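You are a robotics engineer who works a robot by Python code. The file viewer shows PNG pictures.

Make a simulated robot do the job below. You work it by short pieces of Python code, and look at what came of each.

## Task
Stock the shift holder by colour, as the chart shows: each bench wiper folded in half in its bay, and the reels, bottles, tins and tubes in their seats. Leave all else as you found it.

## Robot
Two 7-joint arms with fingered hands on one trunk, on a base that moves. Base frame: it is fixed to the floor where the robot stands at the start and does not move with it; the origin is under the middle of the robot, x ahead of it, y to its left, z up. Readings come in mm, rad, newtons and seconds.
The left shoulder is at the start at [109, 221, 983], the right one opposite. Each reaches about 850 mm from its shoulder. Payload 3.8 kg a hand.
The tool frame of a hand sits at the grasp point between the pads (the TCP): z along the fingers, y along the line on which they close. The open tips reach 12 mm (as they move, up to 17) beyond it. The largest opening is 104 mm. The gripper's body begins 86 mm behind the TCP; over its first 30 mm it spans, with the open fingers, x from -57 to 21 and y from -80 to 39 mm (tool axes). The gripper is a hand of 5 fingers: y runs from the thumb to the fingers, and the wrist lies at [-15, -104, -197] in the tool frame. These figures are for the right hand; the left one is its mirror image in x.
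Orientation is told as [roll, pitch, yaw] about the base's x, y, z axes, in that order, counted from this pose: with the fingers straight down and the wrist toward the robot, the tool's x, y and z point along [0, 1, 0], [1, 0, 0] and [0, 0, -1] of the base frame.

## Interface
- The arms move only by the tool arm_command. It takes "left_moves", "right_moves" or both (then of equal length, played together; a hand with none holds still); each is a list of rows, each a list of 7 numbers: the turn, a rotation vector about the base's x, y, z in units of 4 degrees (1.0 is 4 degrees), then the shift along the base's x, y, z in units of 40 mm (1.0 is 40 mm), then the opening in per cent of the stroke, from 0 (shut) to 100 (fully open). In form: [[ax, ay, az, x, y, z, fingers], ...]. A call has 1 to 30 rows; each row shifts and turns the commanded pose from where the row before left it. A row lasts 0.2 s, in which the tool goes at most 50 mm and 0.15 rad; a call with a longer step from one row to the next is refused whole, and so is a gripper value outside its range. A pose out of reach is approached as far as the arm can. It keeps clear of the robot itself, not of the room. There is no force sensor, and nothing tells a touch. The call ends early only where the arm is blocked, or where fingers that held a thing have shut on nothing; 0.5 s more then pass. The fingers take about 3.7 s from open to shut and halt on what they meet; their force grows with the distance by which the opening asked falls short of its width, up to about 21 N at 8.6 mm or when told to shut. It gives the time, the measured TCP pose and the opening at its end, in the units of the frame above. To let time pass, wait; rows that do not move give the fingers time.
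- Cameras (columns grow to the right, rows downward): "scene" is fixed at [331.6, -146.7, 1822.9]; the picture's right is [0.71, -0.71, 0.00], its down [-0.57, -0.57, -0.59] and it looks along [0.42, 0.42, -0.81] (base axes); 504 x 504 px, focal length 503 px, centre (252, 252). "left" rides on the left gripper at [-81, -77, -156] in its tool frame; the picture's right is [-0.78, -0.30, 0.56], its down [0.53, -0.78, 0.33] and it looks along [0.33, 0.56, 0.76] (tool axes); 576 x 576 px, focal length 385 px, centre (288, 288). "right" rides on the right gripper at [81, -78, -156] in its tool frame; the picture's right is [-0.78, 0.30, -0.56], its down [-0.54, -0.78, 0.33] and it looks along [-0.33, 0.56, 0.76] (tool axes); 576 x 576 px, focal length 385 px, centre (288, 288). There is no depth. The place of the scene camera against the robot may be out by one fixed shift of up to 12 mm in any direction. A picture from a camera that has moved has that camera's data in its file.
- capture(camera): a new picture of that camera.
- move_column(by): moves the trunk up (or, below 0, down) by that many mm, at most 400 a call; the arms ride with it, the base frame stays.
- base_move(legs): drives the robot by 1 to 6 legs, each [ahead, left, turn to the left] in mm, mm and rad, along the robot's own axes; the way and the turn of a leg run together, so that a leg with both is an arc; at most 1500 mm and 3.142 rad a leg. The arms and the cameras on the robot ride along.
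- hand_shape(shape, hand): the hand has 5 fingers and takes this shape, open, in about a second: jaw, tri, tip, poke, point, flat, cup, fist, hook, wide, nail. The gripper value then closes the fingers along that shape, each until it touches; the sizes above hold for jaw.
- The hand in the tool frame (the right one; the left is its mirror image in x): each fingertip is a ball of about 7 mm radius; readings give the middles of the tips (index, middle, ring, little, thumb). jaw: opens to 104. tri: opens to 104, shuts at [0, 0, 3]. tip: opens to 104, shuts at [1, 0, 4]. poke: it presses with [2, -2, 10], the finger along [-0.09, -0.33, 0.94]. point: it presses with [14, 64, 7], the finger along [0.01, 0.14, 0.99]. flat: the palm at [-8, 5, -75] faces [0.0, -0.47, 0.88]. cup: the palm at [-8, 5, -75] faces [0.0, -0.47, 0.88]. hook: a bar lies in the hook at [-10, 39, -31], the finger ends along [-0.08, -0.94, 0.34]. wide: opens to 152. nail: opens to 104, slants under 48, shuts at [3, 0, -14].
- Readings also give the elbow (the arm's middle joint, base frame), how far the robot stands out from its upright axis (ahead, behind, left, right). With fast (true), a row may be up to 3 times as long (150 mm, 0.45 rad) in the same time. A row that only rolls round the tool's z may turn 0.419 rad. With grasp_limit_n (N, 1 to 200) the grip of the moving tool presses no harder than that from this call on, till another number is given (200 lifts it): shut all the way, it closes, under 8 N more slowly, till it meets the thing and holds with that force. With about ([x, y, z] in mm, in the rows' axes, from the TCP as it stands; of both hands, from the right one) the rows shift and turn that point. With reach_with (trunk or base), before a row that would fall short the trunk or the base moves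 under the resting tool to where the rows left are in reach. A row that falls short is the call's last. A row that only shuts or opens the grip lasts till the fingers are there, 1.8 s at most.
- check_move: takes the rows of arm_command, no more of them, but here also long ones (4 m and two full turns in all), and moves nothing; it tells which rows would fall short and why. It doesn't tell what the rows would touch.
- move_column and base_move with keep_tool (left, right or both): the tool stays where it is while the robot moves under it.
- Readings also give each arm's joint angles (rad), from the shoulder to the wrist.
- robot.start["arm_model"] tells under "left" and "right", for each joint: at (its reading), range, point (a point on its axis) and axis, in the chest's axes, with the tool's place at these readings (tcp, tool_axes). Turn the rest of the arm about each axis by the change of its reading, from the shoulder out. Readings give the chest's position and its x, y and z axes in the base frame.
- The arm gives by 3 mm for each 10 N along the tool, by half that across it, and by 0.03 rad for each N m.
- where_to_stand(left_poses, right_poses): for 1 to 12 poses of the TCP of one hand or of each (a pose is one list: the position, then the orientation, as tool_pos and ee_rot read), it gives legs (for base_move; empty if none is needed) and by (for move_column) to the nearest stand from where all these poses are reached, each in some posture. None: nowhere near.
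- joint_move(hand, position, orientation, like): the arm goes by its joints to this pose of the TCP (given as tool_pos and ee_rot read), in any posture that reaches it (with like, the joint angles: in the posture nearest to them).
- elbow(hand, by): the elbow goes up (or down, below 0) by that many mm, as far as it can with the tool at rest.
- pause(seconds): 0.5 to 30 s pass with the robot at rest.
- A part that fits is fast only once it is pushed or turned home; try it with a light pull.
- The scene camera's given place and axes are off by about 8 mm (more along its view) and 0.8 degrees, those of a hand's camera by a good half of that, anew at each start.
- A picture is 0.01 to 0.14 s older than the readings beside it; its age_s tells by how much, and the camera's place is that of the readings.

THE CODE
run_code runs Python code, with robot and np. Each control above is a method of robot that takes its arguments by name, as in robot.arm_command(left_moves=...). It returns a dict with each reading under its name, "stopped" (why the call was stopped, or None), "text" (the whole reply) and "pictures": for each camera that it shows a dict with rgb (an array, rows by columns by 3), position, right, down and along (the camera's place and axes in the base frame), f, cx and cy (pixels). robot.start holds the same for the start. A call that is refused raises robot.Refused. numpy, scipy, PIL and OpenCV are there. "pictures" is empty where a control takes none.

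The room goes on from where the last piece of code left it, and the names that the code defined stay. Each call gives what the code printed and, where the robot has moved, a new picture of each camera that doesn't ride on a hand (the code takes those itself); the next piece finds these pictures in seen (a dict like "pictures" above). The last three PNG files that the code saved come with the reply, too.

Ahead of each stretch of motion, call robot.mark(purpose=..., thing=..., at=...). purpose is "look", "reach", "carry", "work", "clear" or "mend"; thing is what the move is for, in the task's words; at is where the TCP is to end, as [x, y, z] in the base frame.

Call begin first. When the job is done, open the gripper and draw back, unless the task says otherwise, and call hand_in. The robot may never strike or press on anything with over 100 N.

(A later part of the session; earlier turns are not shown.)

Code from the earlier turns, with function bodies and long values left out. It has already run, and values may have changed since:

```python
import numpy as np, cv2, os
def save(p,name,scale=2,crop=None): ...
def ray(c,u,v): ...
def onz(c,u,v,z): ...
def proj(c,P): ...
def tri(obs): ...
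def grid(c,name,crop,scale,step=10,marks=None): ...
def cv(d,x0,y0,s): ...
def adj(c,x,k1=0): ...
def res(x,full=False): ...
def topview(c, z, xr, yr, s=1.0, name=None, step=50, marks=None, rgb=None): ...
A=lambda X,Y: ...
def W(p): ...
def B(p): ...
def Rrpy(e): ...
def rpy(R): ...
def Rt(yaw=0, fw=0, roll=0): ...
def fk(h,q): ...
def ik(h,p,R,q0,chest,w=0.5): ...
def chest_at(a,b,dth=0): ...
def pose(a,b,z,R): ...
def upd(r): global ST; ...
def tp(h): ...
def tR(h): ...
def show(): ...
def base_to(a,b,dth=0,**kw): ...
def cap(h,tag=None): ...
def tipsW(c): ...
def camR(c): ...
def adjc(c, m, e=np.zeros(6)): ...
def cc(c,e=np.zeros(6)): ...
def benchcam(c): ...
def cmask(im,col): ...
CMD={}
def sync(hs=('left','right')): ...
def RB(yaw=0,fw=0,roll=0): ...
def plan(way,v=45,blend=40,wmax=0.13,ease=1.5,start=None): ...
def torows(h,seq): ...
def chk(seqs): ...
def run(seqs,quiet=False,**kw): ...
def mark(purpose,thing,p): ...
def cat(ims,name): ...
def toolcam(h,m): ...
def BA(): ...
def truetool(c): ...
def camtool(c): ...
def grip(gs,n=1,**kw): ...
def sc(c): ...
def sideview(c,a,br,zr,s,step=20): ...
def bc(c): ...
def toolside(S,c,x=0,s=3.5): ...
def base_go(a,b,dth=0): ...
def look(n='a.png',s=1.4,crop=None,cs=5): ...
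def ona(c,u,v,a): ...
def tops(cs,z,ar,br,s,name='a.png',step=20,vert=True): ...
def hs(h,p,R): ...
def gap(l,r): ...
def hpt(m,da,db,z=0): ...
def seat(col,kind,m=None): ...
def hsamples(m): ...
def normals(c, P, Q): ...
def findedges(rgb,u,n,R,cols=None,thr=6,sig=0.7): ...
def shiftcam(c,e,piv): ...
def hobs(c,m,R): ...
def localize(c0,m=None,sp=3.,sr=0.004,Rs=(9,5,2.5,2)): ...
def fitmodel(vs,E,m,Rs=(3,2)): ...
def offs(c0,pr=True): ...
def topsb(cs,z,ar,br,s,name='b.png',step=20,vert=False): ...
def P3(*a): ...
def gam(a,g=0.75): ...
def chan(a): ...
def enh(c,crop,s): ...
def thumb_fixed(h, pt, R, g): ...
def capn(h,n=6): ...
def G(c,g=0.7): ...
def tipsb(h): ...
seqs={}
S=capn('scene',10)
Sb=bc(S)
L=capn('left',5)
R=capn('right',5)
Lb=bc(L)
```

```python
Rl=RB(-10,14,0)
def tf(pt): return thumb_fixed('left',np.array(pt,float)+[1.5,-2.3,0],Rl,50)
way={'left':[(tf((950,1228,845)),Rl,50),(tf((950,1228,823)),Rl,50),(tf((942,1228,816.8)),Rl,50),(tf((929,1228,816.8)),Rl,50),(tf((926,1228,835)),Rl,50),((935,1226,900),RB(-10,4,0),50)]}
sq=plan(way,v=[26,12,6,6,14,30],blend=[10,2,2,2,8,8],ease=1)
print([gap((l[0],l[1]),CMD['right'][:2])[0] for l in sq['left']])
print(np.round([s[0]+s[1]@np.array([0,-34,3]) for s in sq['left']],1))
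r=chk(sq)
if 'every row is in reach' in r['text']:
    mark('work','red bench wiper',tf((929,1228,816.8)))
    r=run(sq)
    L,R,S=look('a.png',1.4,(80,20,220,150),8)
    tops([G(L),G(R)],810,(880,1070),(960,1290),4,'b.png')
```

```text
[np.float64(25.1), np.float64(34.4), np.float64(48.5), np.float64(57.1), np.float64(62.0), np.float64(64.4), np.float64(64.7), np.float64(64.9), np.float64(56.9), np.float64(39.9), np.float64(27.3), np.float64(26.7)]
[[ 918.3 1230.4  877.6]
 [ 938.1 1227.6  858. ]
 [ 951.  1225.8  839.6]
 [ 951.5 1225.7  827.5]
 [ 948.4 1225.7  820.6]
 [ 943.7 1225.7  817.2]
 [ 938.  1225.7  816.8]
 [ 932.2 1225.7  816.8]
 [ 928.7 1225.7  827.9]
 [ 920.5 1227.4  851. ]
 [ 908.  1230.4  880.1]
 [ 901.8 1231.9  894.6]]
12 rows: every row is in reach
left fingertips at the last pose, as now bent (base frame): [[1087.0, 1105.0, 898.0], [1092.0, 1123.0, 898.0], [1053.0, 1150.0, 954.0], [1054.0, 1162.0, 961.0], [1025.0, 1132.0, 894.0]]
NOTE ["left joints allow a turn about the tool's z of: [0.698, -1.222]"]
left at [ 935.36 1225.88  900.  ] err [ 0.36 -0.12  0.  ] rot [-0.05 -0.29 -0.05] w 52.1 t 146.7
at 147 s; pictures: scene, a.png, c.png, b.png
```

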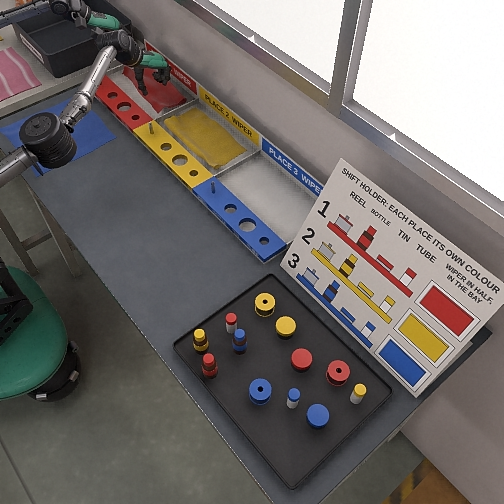

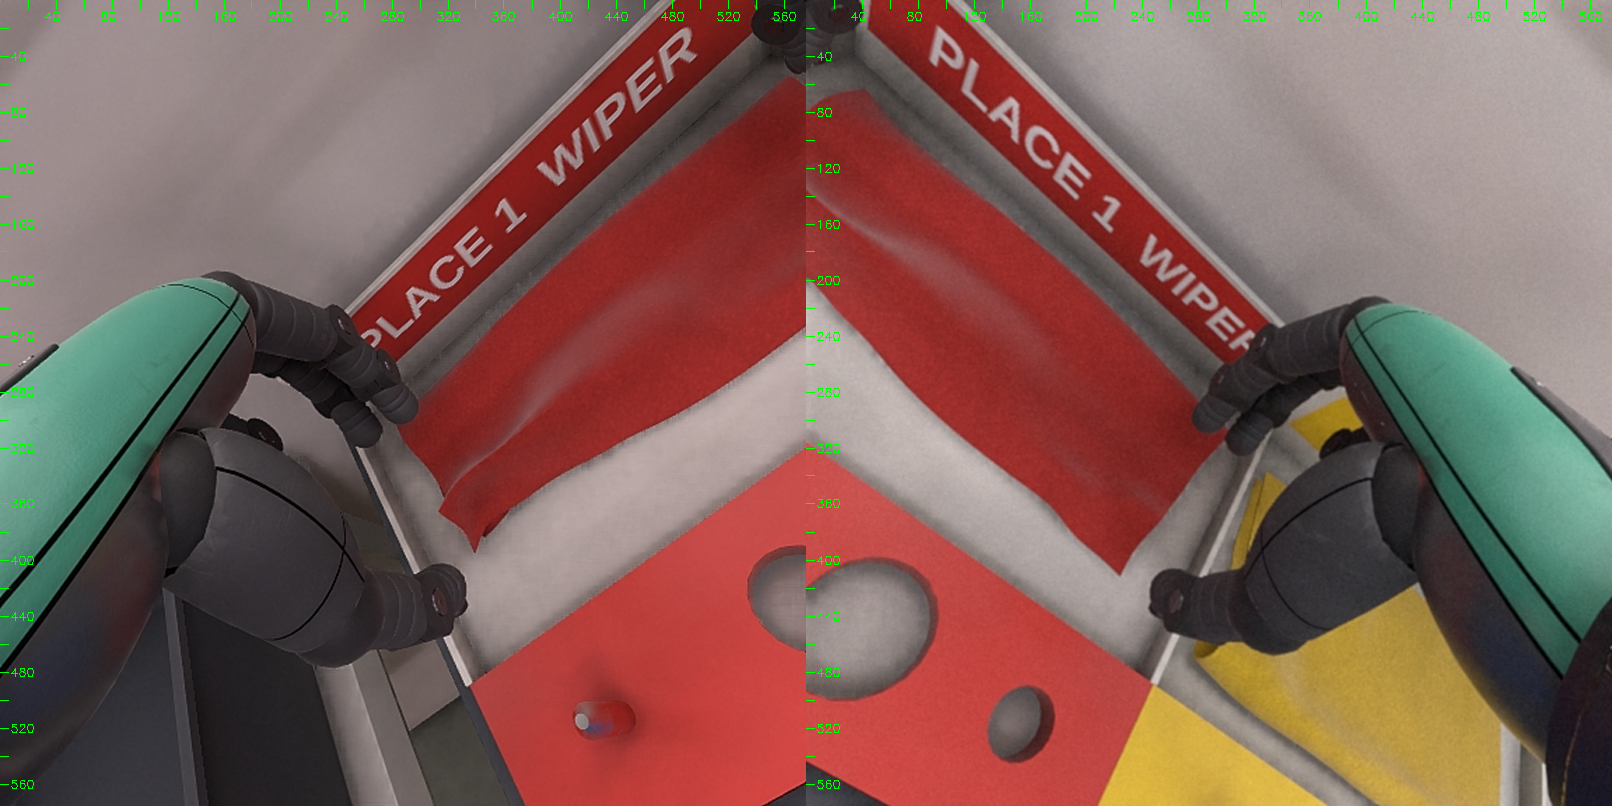

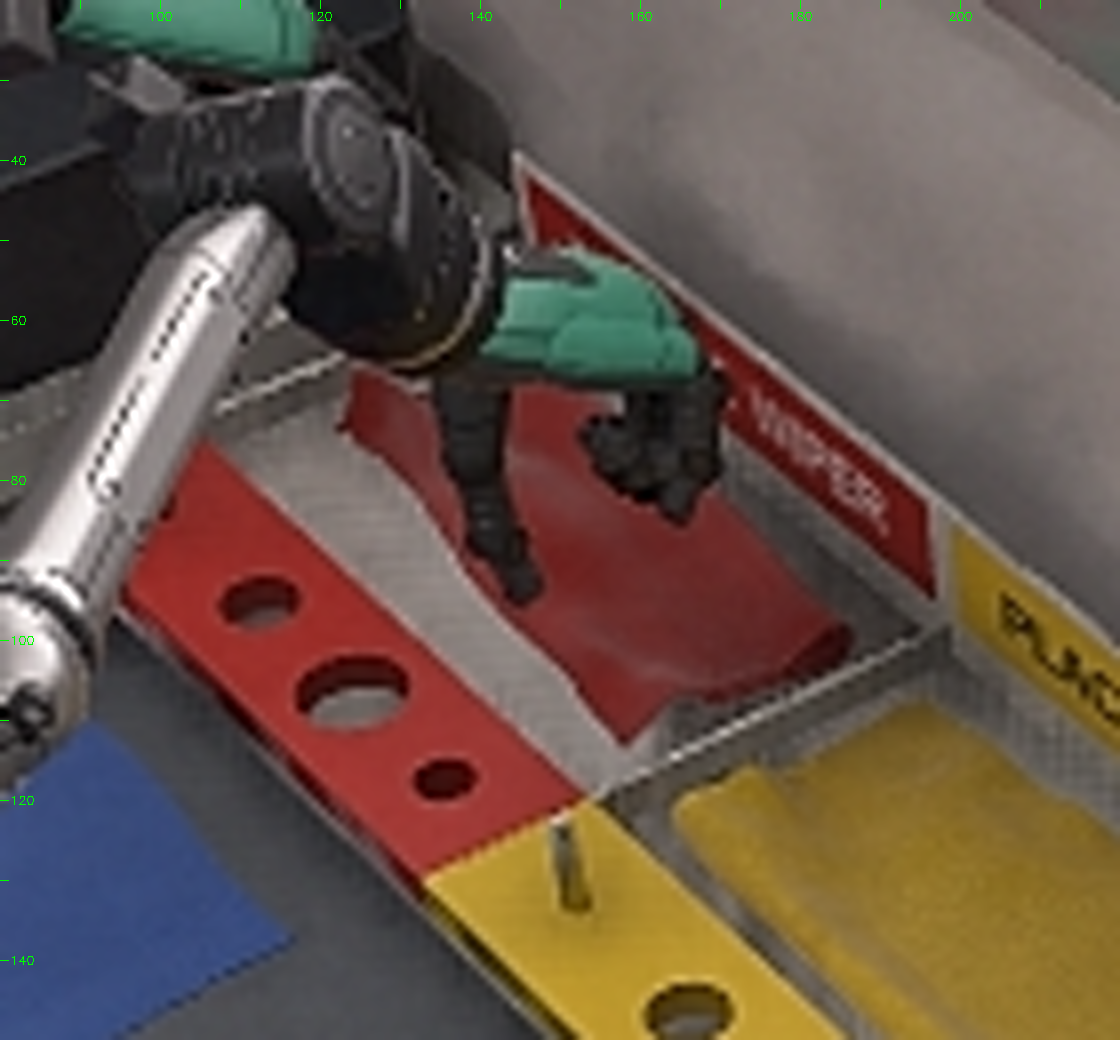

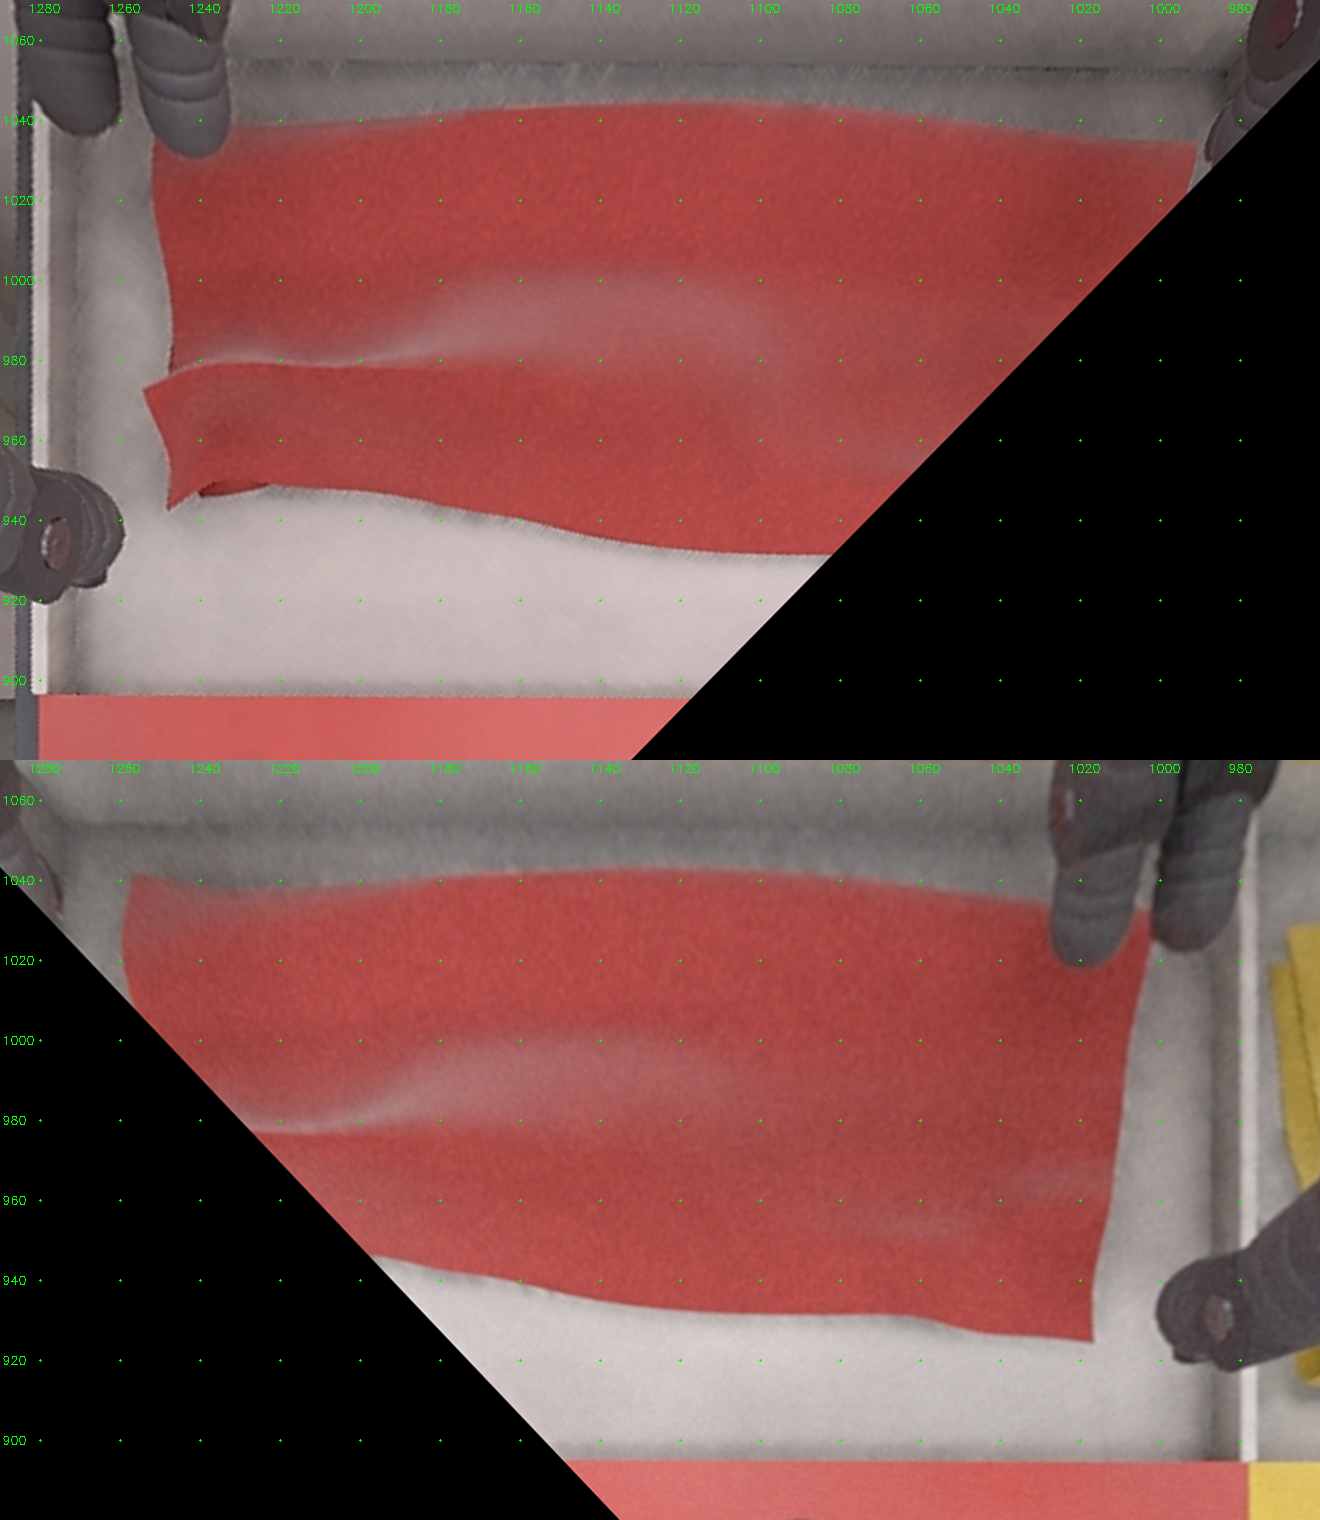

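```python
w1={'left':[(tf((959,1226,850)),Rl,50),(tf((959,1226,816.2)),Rl,50)]}
s1=plan(w1,v=[28,12],blend=10,ease=1)
st={'left':list(s1['left'][-1])}
w2={'left':[(tf((931,1226,816.6)),Rl,50),(tf((928,1226,836)),Rl,50),((925,1226,900),RB(-10,4,0),50)]}
s2=plan(w2,v=[7,14,30],blend=[1,8,8],ease=1,start=st)
sq={'left':s1['left']+s2['left']}
print([gap((l[0],l[1]),CMD['right'][:2])[0] for l in sq['left']])
print(np.round([s[0]+s[1]@np.array([0,-34,3]) for s in sq['left']],1))
mark('work','red bench wiper',tf((931,1226,816.6)))
r=run(sq)
L,R,S=look('a.png',1.4,(80,20,220,150),8)
tops([G(L),G(R)],810,(880,1070),(960,1290),4,'b.png')
```

```text
[np.float64(25.4), np.float64(27.7), np.float64(36.7), np.float64(47.3), np.float64(54.3), np.float64(61.8), np.float64(65.8), np.float64(65.2), np.float64(64.3), np.float64(63.8), np.float64(63.7), np.float64(61.5), np.float64(51.4), np.float64(35.7), np.float64(28.2), np.float64(29.1)]
[[ 911.8 1230.5  887. ]
 [ 931.8 1227.7  871.7]
 [ 951.9 1224.9  856.5]
 [ 960.4 1223.7  841.8]
 [ 960.5 1223.7  831.5]
 [ 960.5 1223.7  821.3]
 [ 960.5 1223.7  816.2]
 [ 957.3 1223.7  816.2]
 [ 950.8 1223.7  816.3]
 [ 944.3 1223.7  816.4]
 [ 937.8 1223.7  816.5]
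 [ 932.  1223.7  819.6]
 [ 929.5 1223.8  833.2]
 [ 916.  1226.6  856.7]
 [ 899.8 1230.1  882. ]
 [ 891.8 1231.9  894.6]]
NOTE ["left joints allow a turn about the tool's z of: [0.873, -1.396]"]
left at [ 924.85 1226.4   899.8 ] err [-0.15  0.4  -0.2 ] rot [ 0.14 -0.21 -0.26] w 52.2 t 150.3
at 150 s; pictures: scene, a.png, c.png, b.png
```

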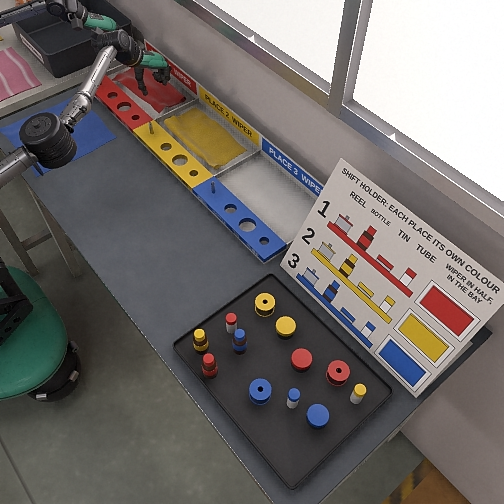

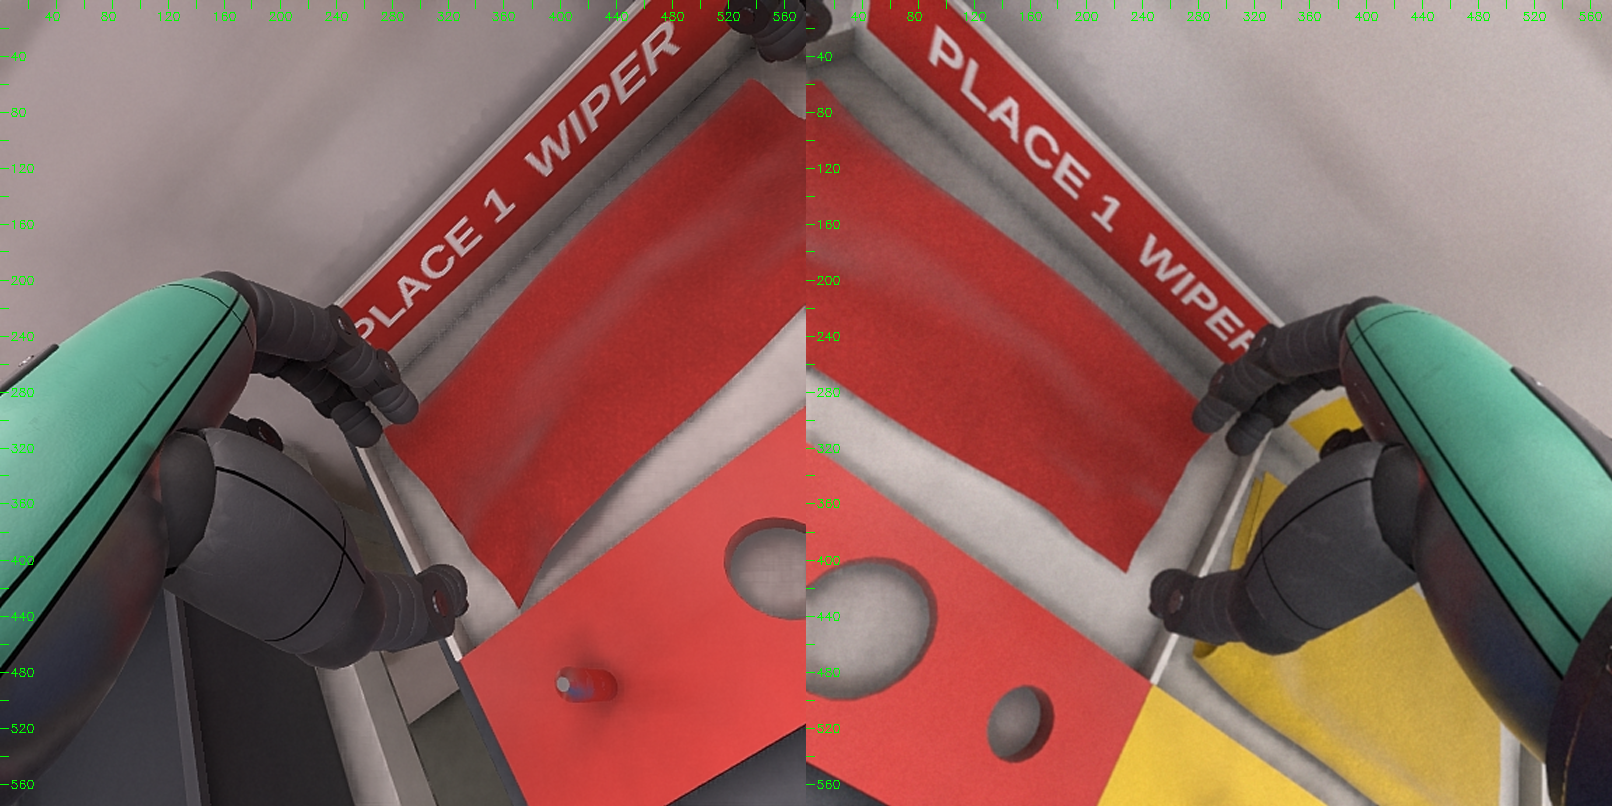

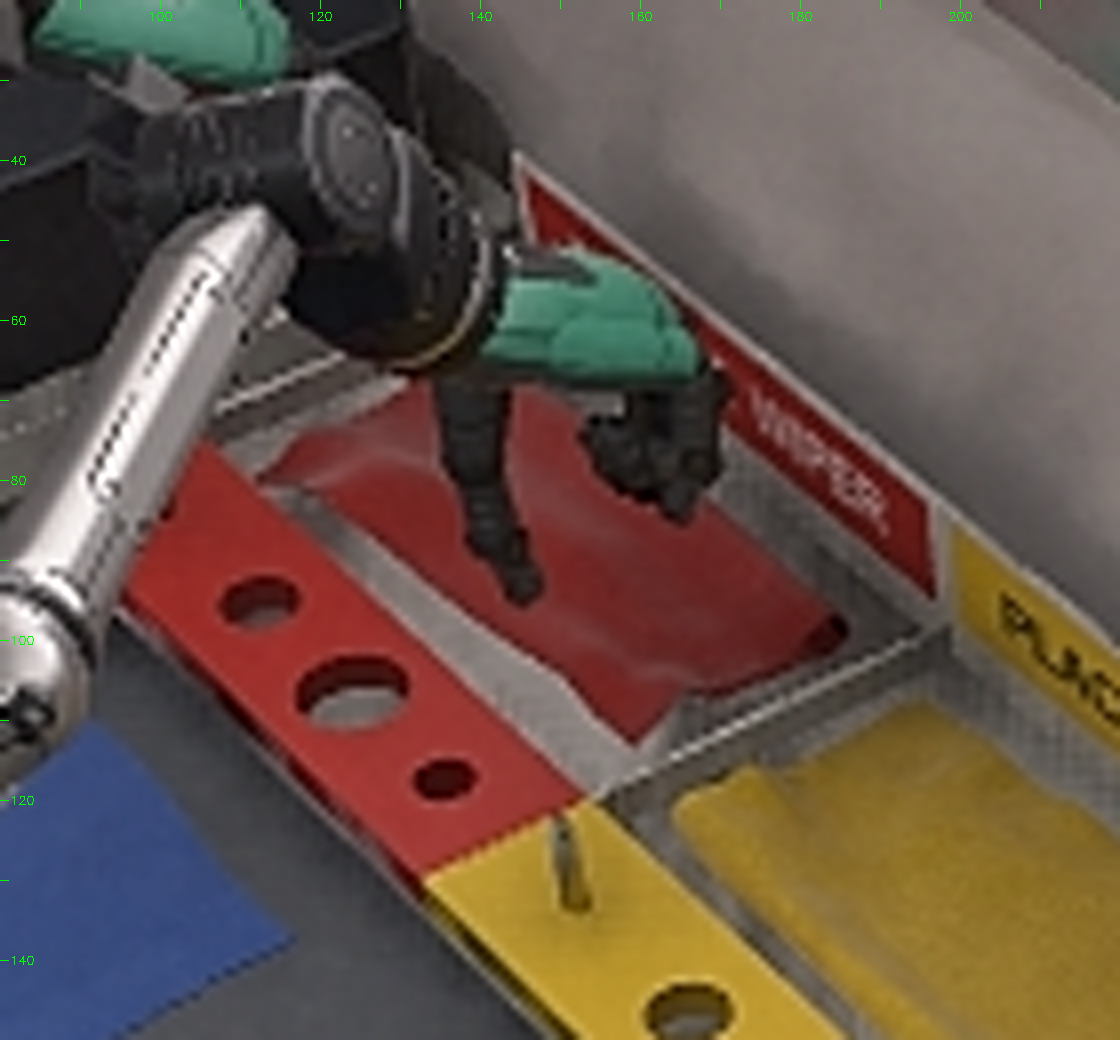

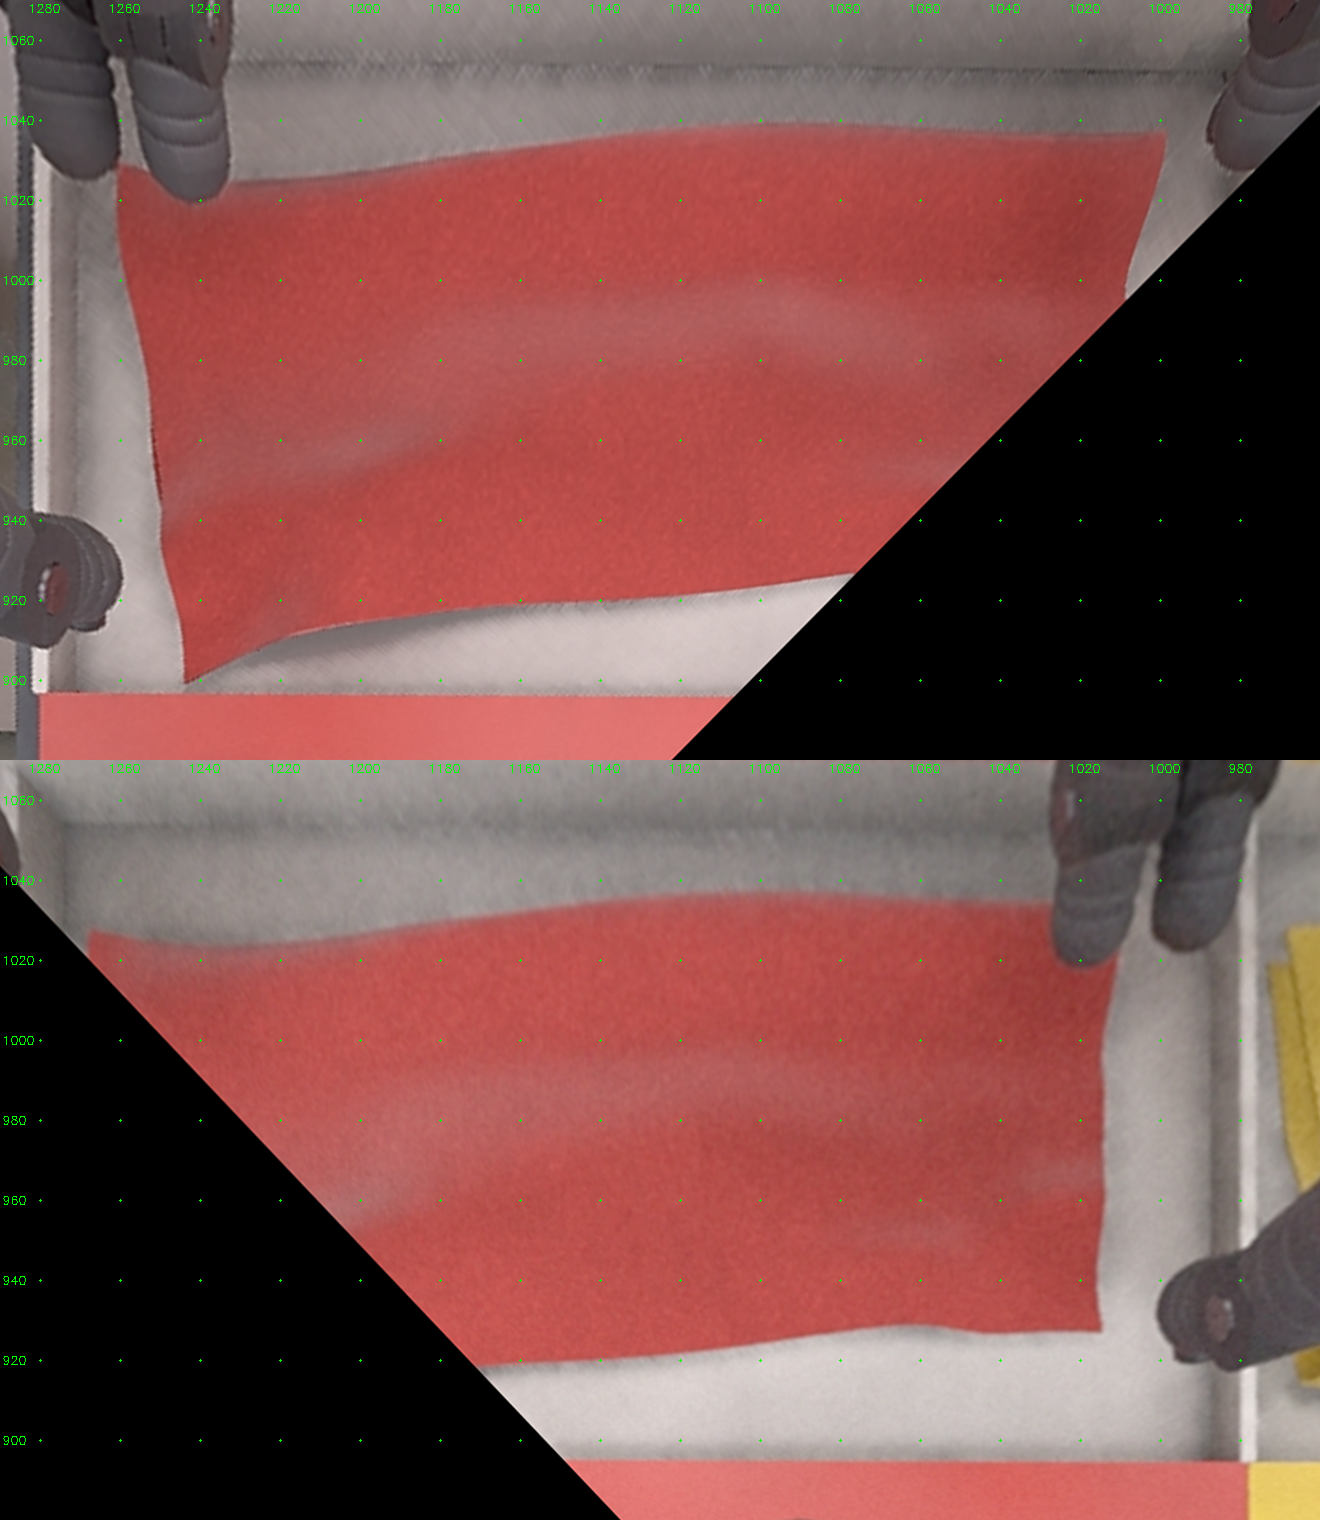

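```python
S=capn('scene',10); Sb=bc(S)
cat([grid(G(S,.6),'c.png',(105,60,155,100),18,5),grid(G(S,.6),'c.png',(145,82,195,122),18,5)],'c.png')
L=capn('left',6)
grid(G(L,.6),'a.png',(270,280,470,450),7,20)
```

```text
at 150 s; pictures: c.png, a.png
```

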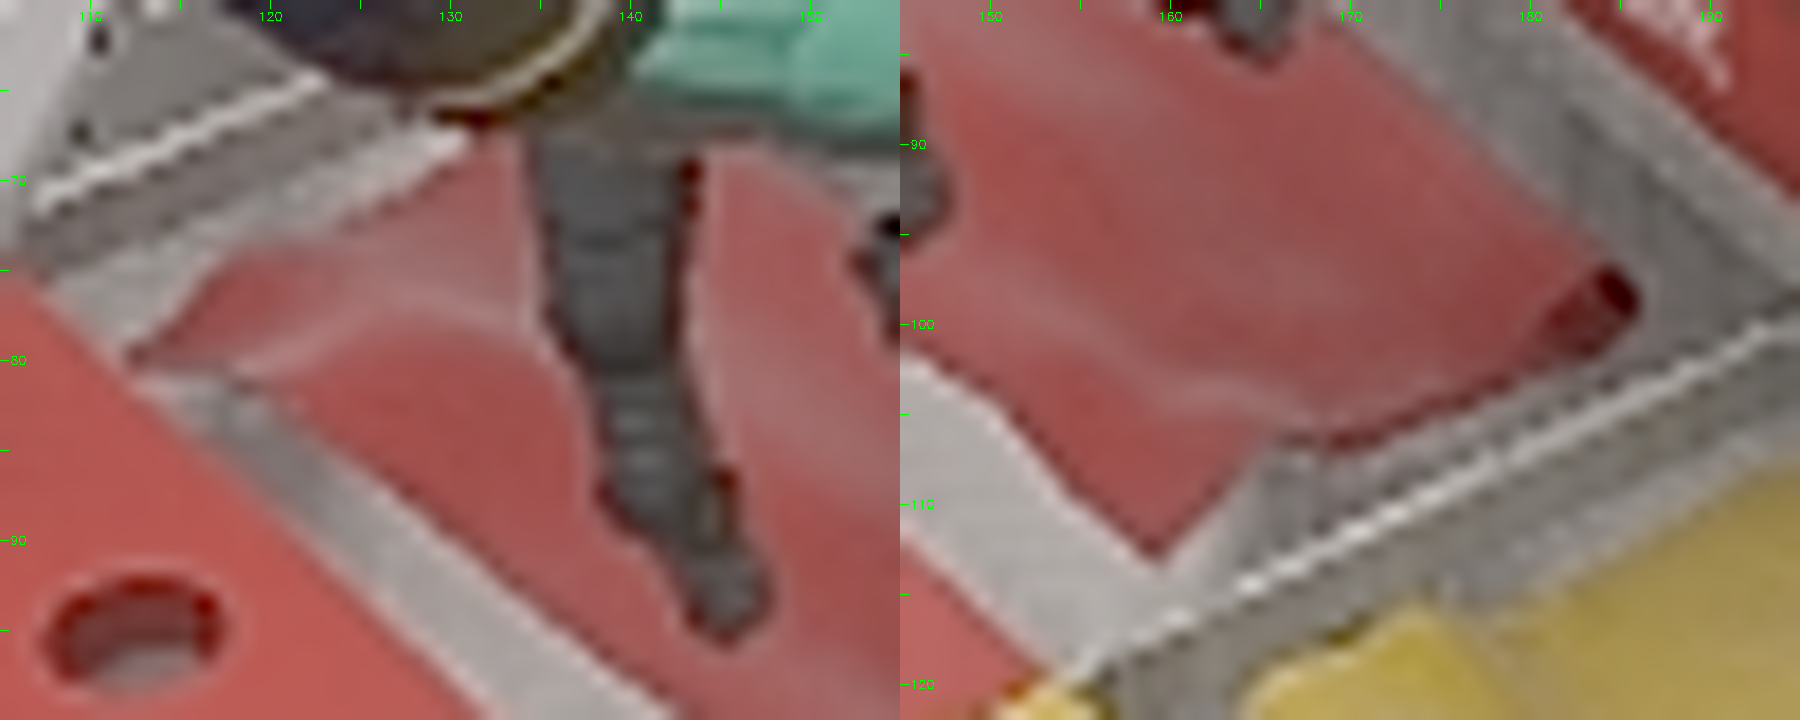

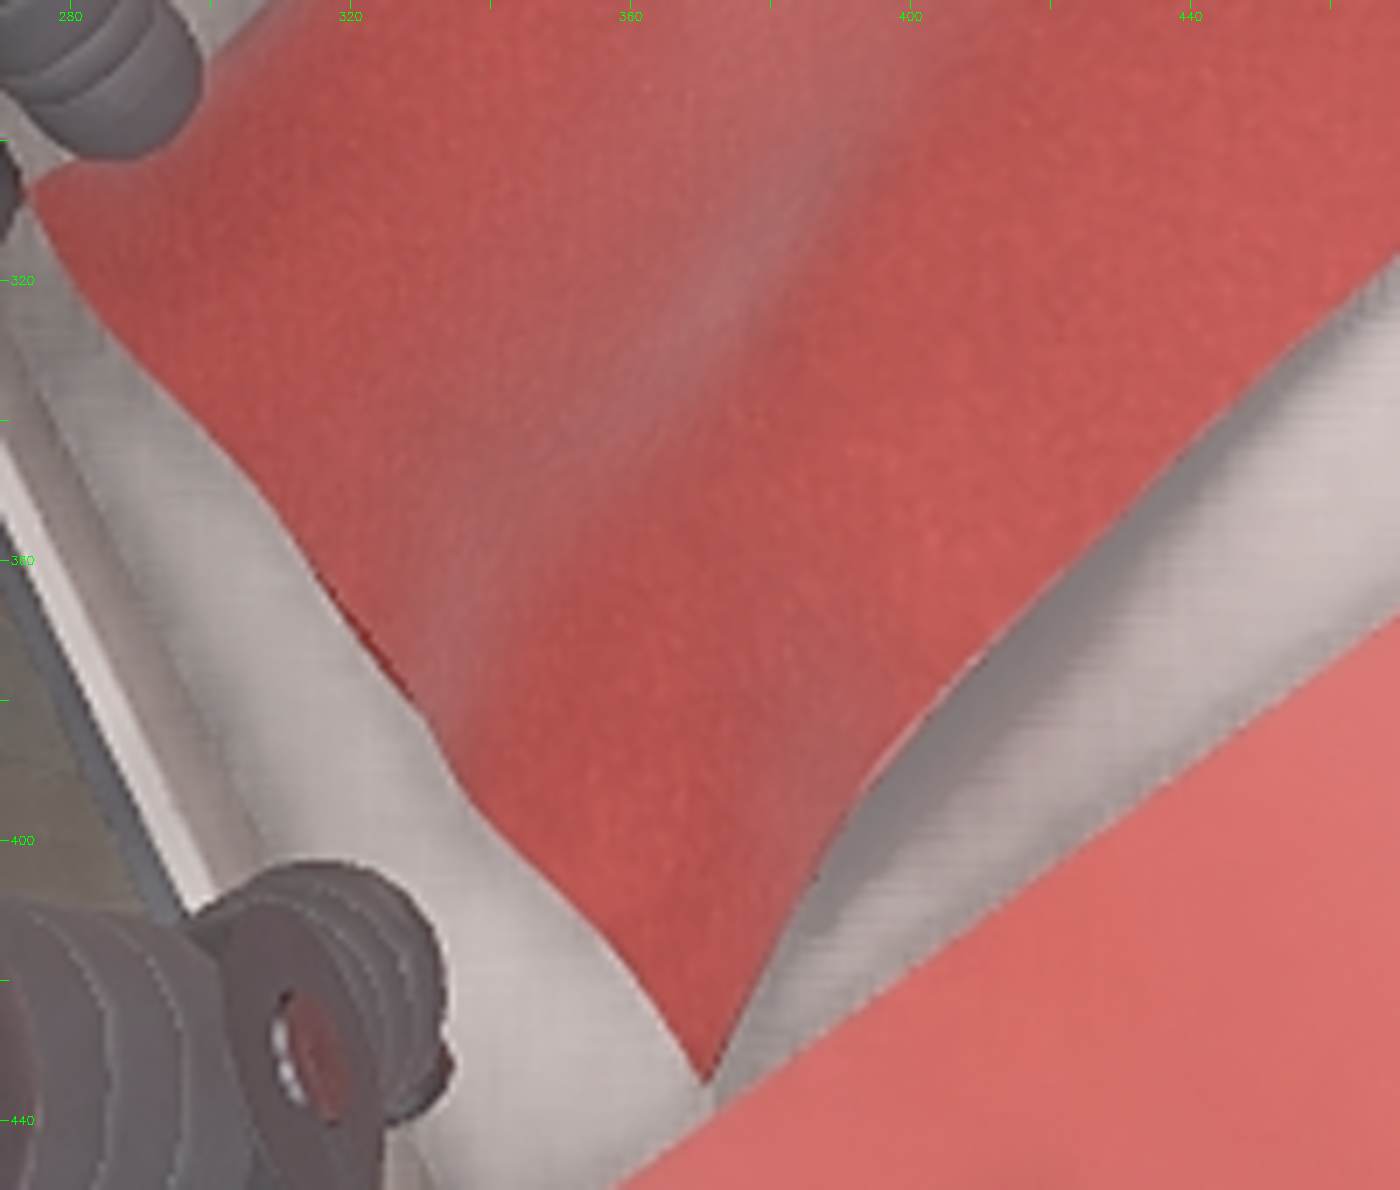

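```python
way={'left':[((780,1223,905),RB(-8,2,0),75),((648,1221,870),RB(-7,0,0),80),((648,1221,838),RB(-7,0,0),80)],
     'right':[((785,1030,900),RB(8,1,0),75),((649,1027,870),RB(7,0,0),80),((649,1027,838),RB(7,0,0),80)]}
sq=plan(way,v=[45,45,25],blend=[50,30,10])
print([gap((l[0],l[1]),(r[0],r[1]))[0] for l,r in zip(sq['left'],sq['right'])])
r=chk(sq)
if 'every row is in reach' in r['text']:
    mark('reach','blue bench wiper',(649,1027,838))
    r=run(sq)
    L,R,S=look('a.png',1.4,(0,40,220,220),5)
    tops([G(L),G(R)],802,(500,800),(960,1290),2.6,'b.png',vert=False)
    for c in(L,R): offs(c)
```

```text
[np.float64(28.3), np.float64(26.1), np.float64(23.8), np.float64(22.0), np.float64(20.4), np.float64(19.2), np.float64(18.1), np.float64(17.7), np.float64(17.7)]
9 rows: every row is in reach
left fingertips at the last pose, as now bent (base frame): [[801.0, 1132.0, 834.0], [805.0, 1149.0, 834.0], [770.0, 1174.0, 893.0], [770.0, 1186.0, 900.0], [738.0, 1154.0, 835.0]]
right fingertips at the last pose, as now bent (base frame): [[782.0, 963.0, 835.0], [782.0, 945.0, 835.0], [743.0, 928.0, 894.0], [741.0, 917.0, 901.0], [714.0, 953.0, 836.0]]
NOTE ["left joints allow a turn about the tool's z of: [3.84, -2.269]", "right joints allow a turn about the tool's z of: [5.236, -0.873]"]
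left at [ 648.02 1221.92  838.9 ] err [0.02 0.92 0.9 ] rot [ 0.08 -0.3  -0.12] w 83.0 t 152.6
right at [ 645.97 1026.16  838.9 ] err [-3.03 -0.84  0.9 ] rot [0.1  0.13 0.14] w 85.9 t 152.6
left true [ 646.3  1224.49  837.53] true-told [-1.72  2.57 -1.37] rot [-0.11  0.04  0.21] (132, 0.07)
right true [ 645.62 1023.47  840.46] true-told [-0.36 -2.69  1.56] rot [-0.22 -0.52 -0.17] (231, 0.13)
at 153 s; pictures: scene, a.png, c.png, b.png
```

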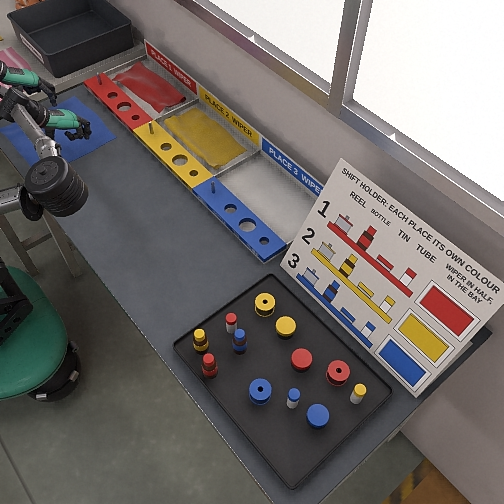

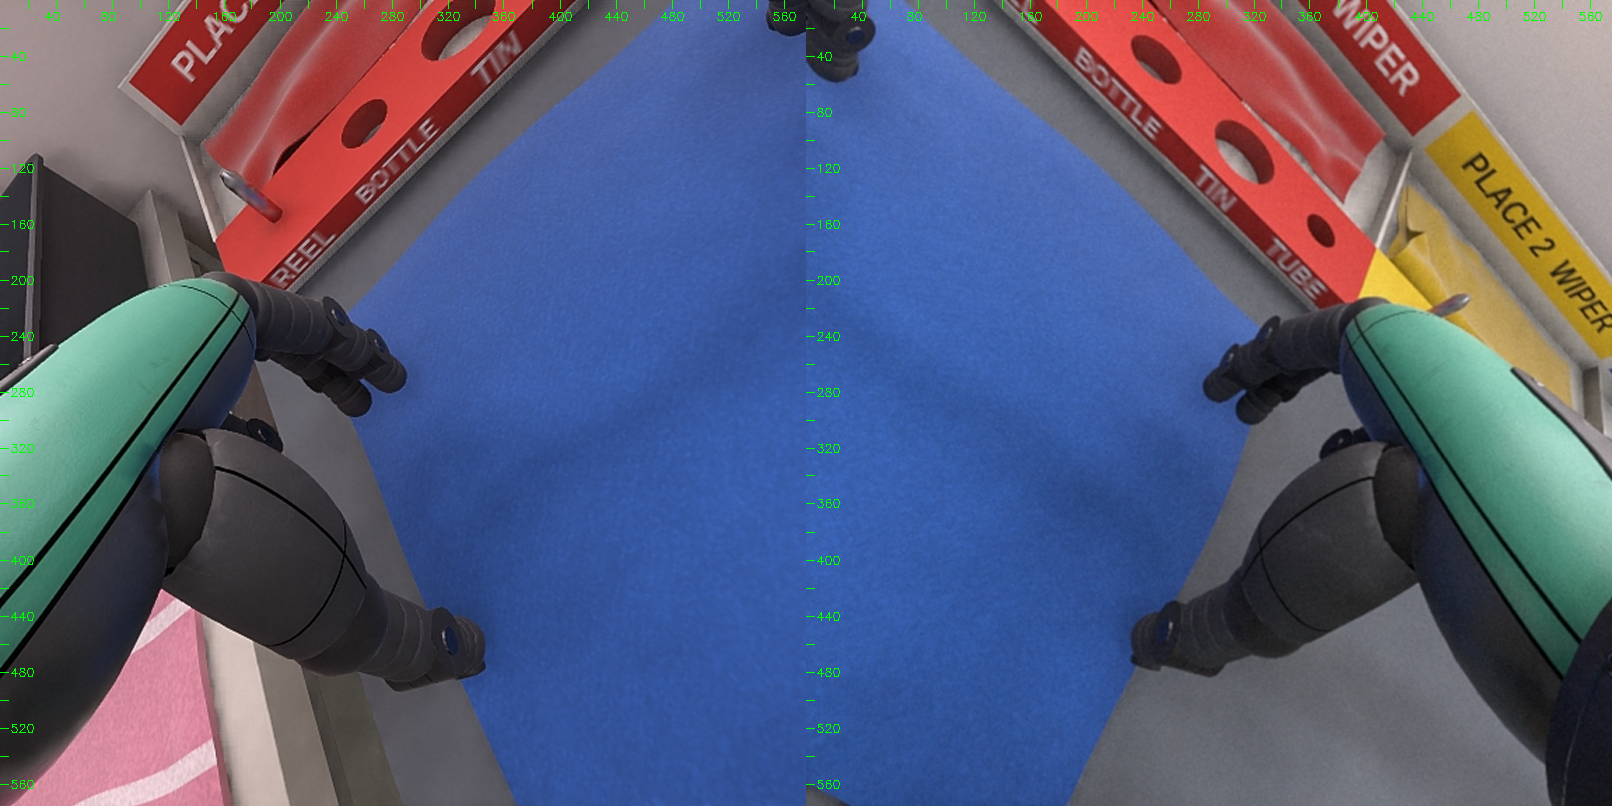

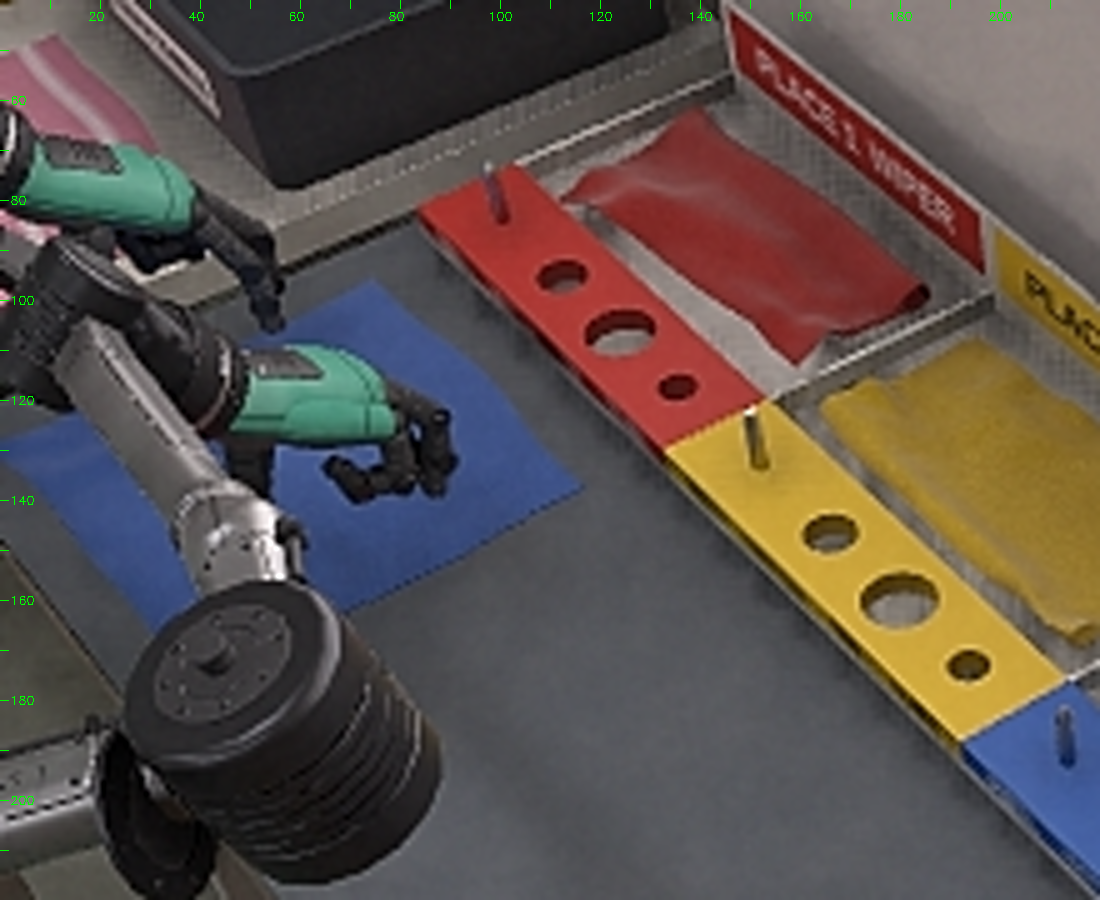

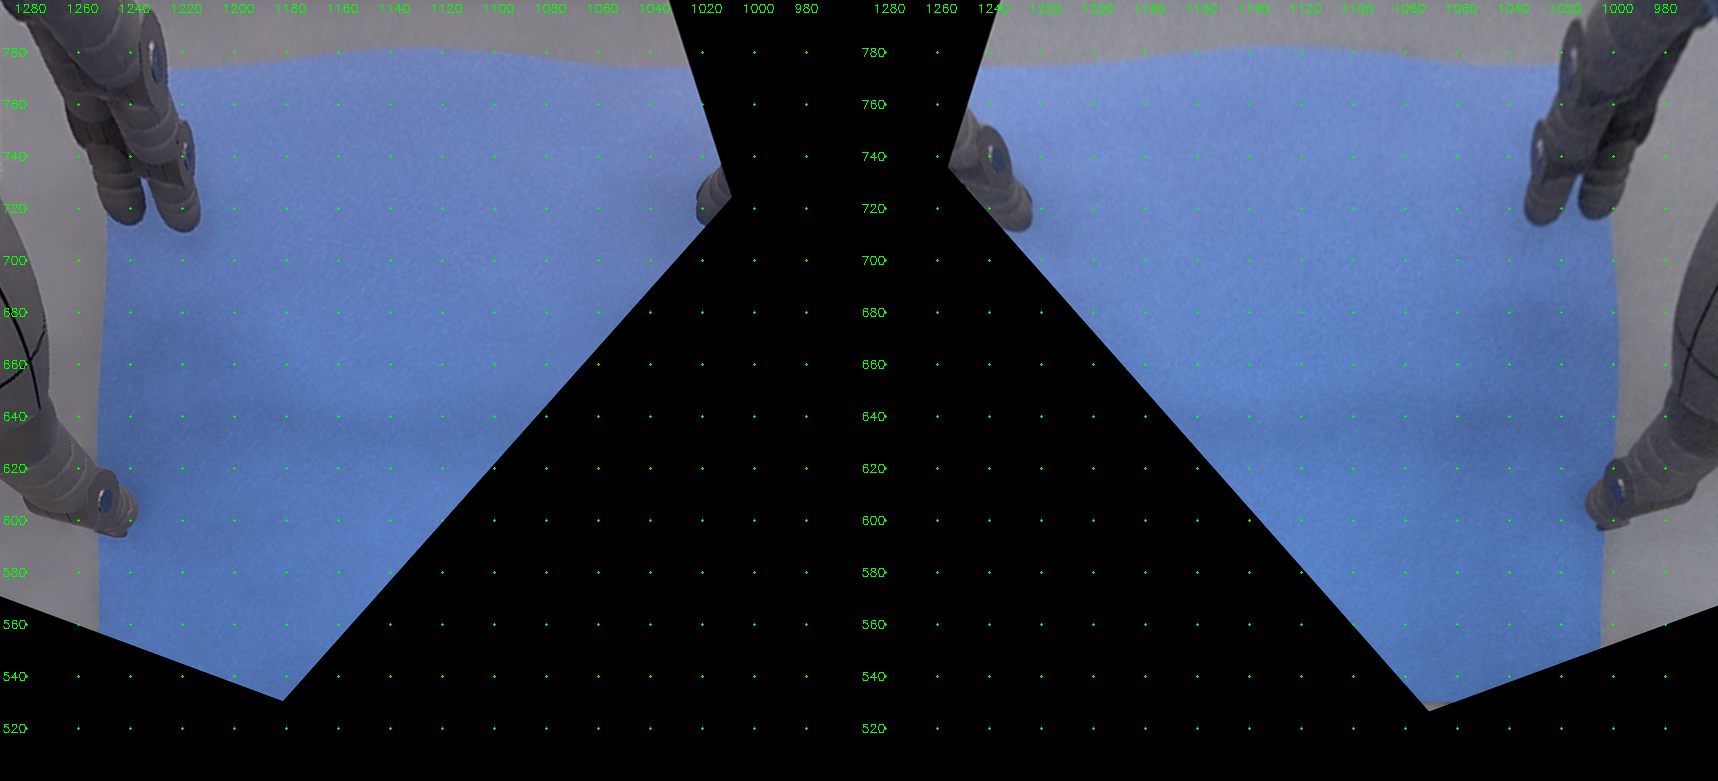

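```python
L=capn('left',6);R=capn('right',6);S=capn('scene',6)
cat([grid(G(L,.6),'a.png',(130,20,280,170),6,20),grid(G(R,.6),'a.png',(280,20,430,170),6,20)],'a.png')
cl=offs(L)[0]; cr=offs(R)[0]; cl['rgb']=gam(L['rgb']); cr['rgb']=gam(R['rgb'])
s0=bc(robot.start['pictures']['scene']|{'cam':'scene'}); s0['rgb']=gam(s0['rgb']); s1=bc(S); s1['rgb']=gam(S['rgb'])
topsb([cr,s0],802,(500,800),(970,1280),3,'b.png')
```

```text
left true [ 646.3  1224.5   837.54] true-told [-1.73  2.57 -1.36] rot [-0.11  0.04  0.21] (132, 0.07)
right true [ 645.58 1023.47  840.51] true-told [-0.39 -2.69  1.61] rot [-0.22 -0.51 -0.17] (231, 0.13)
at 153 s; pictures: a.png, b.png
```

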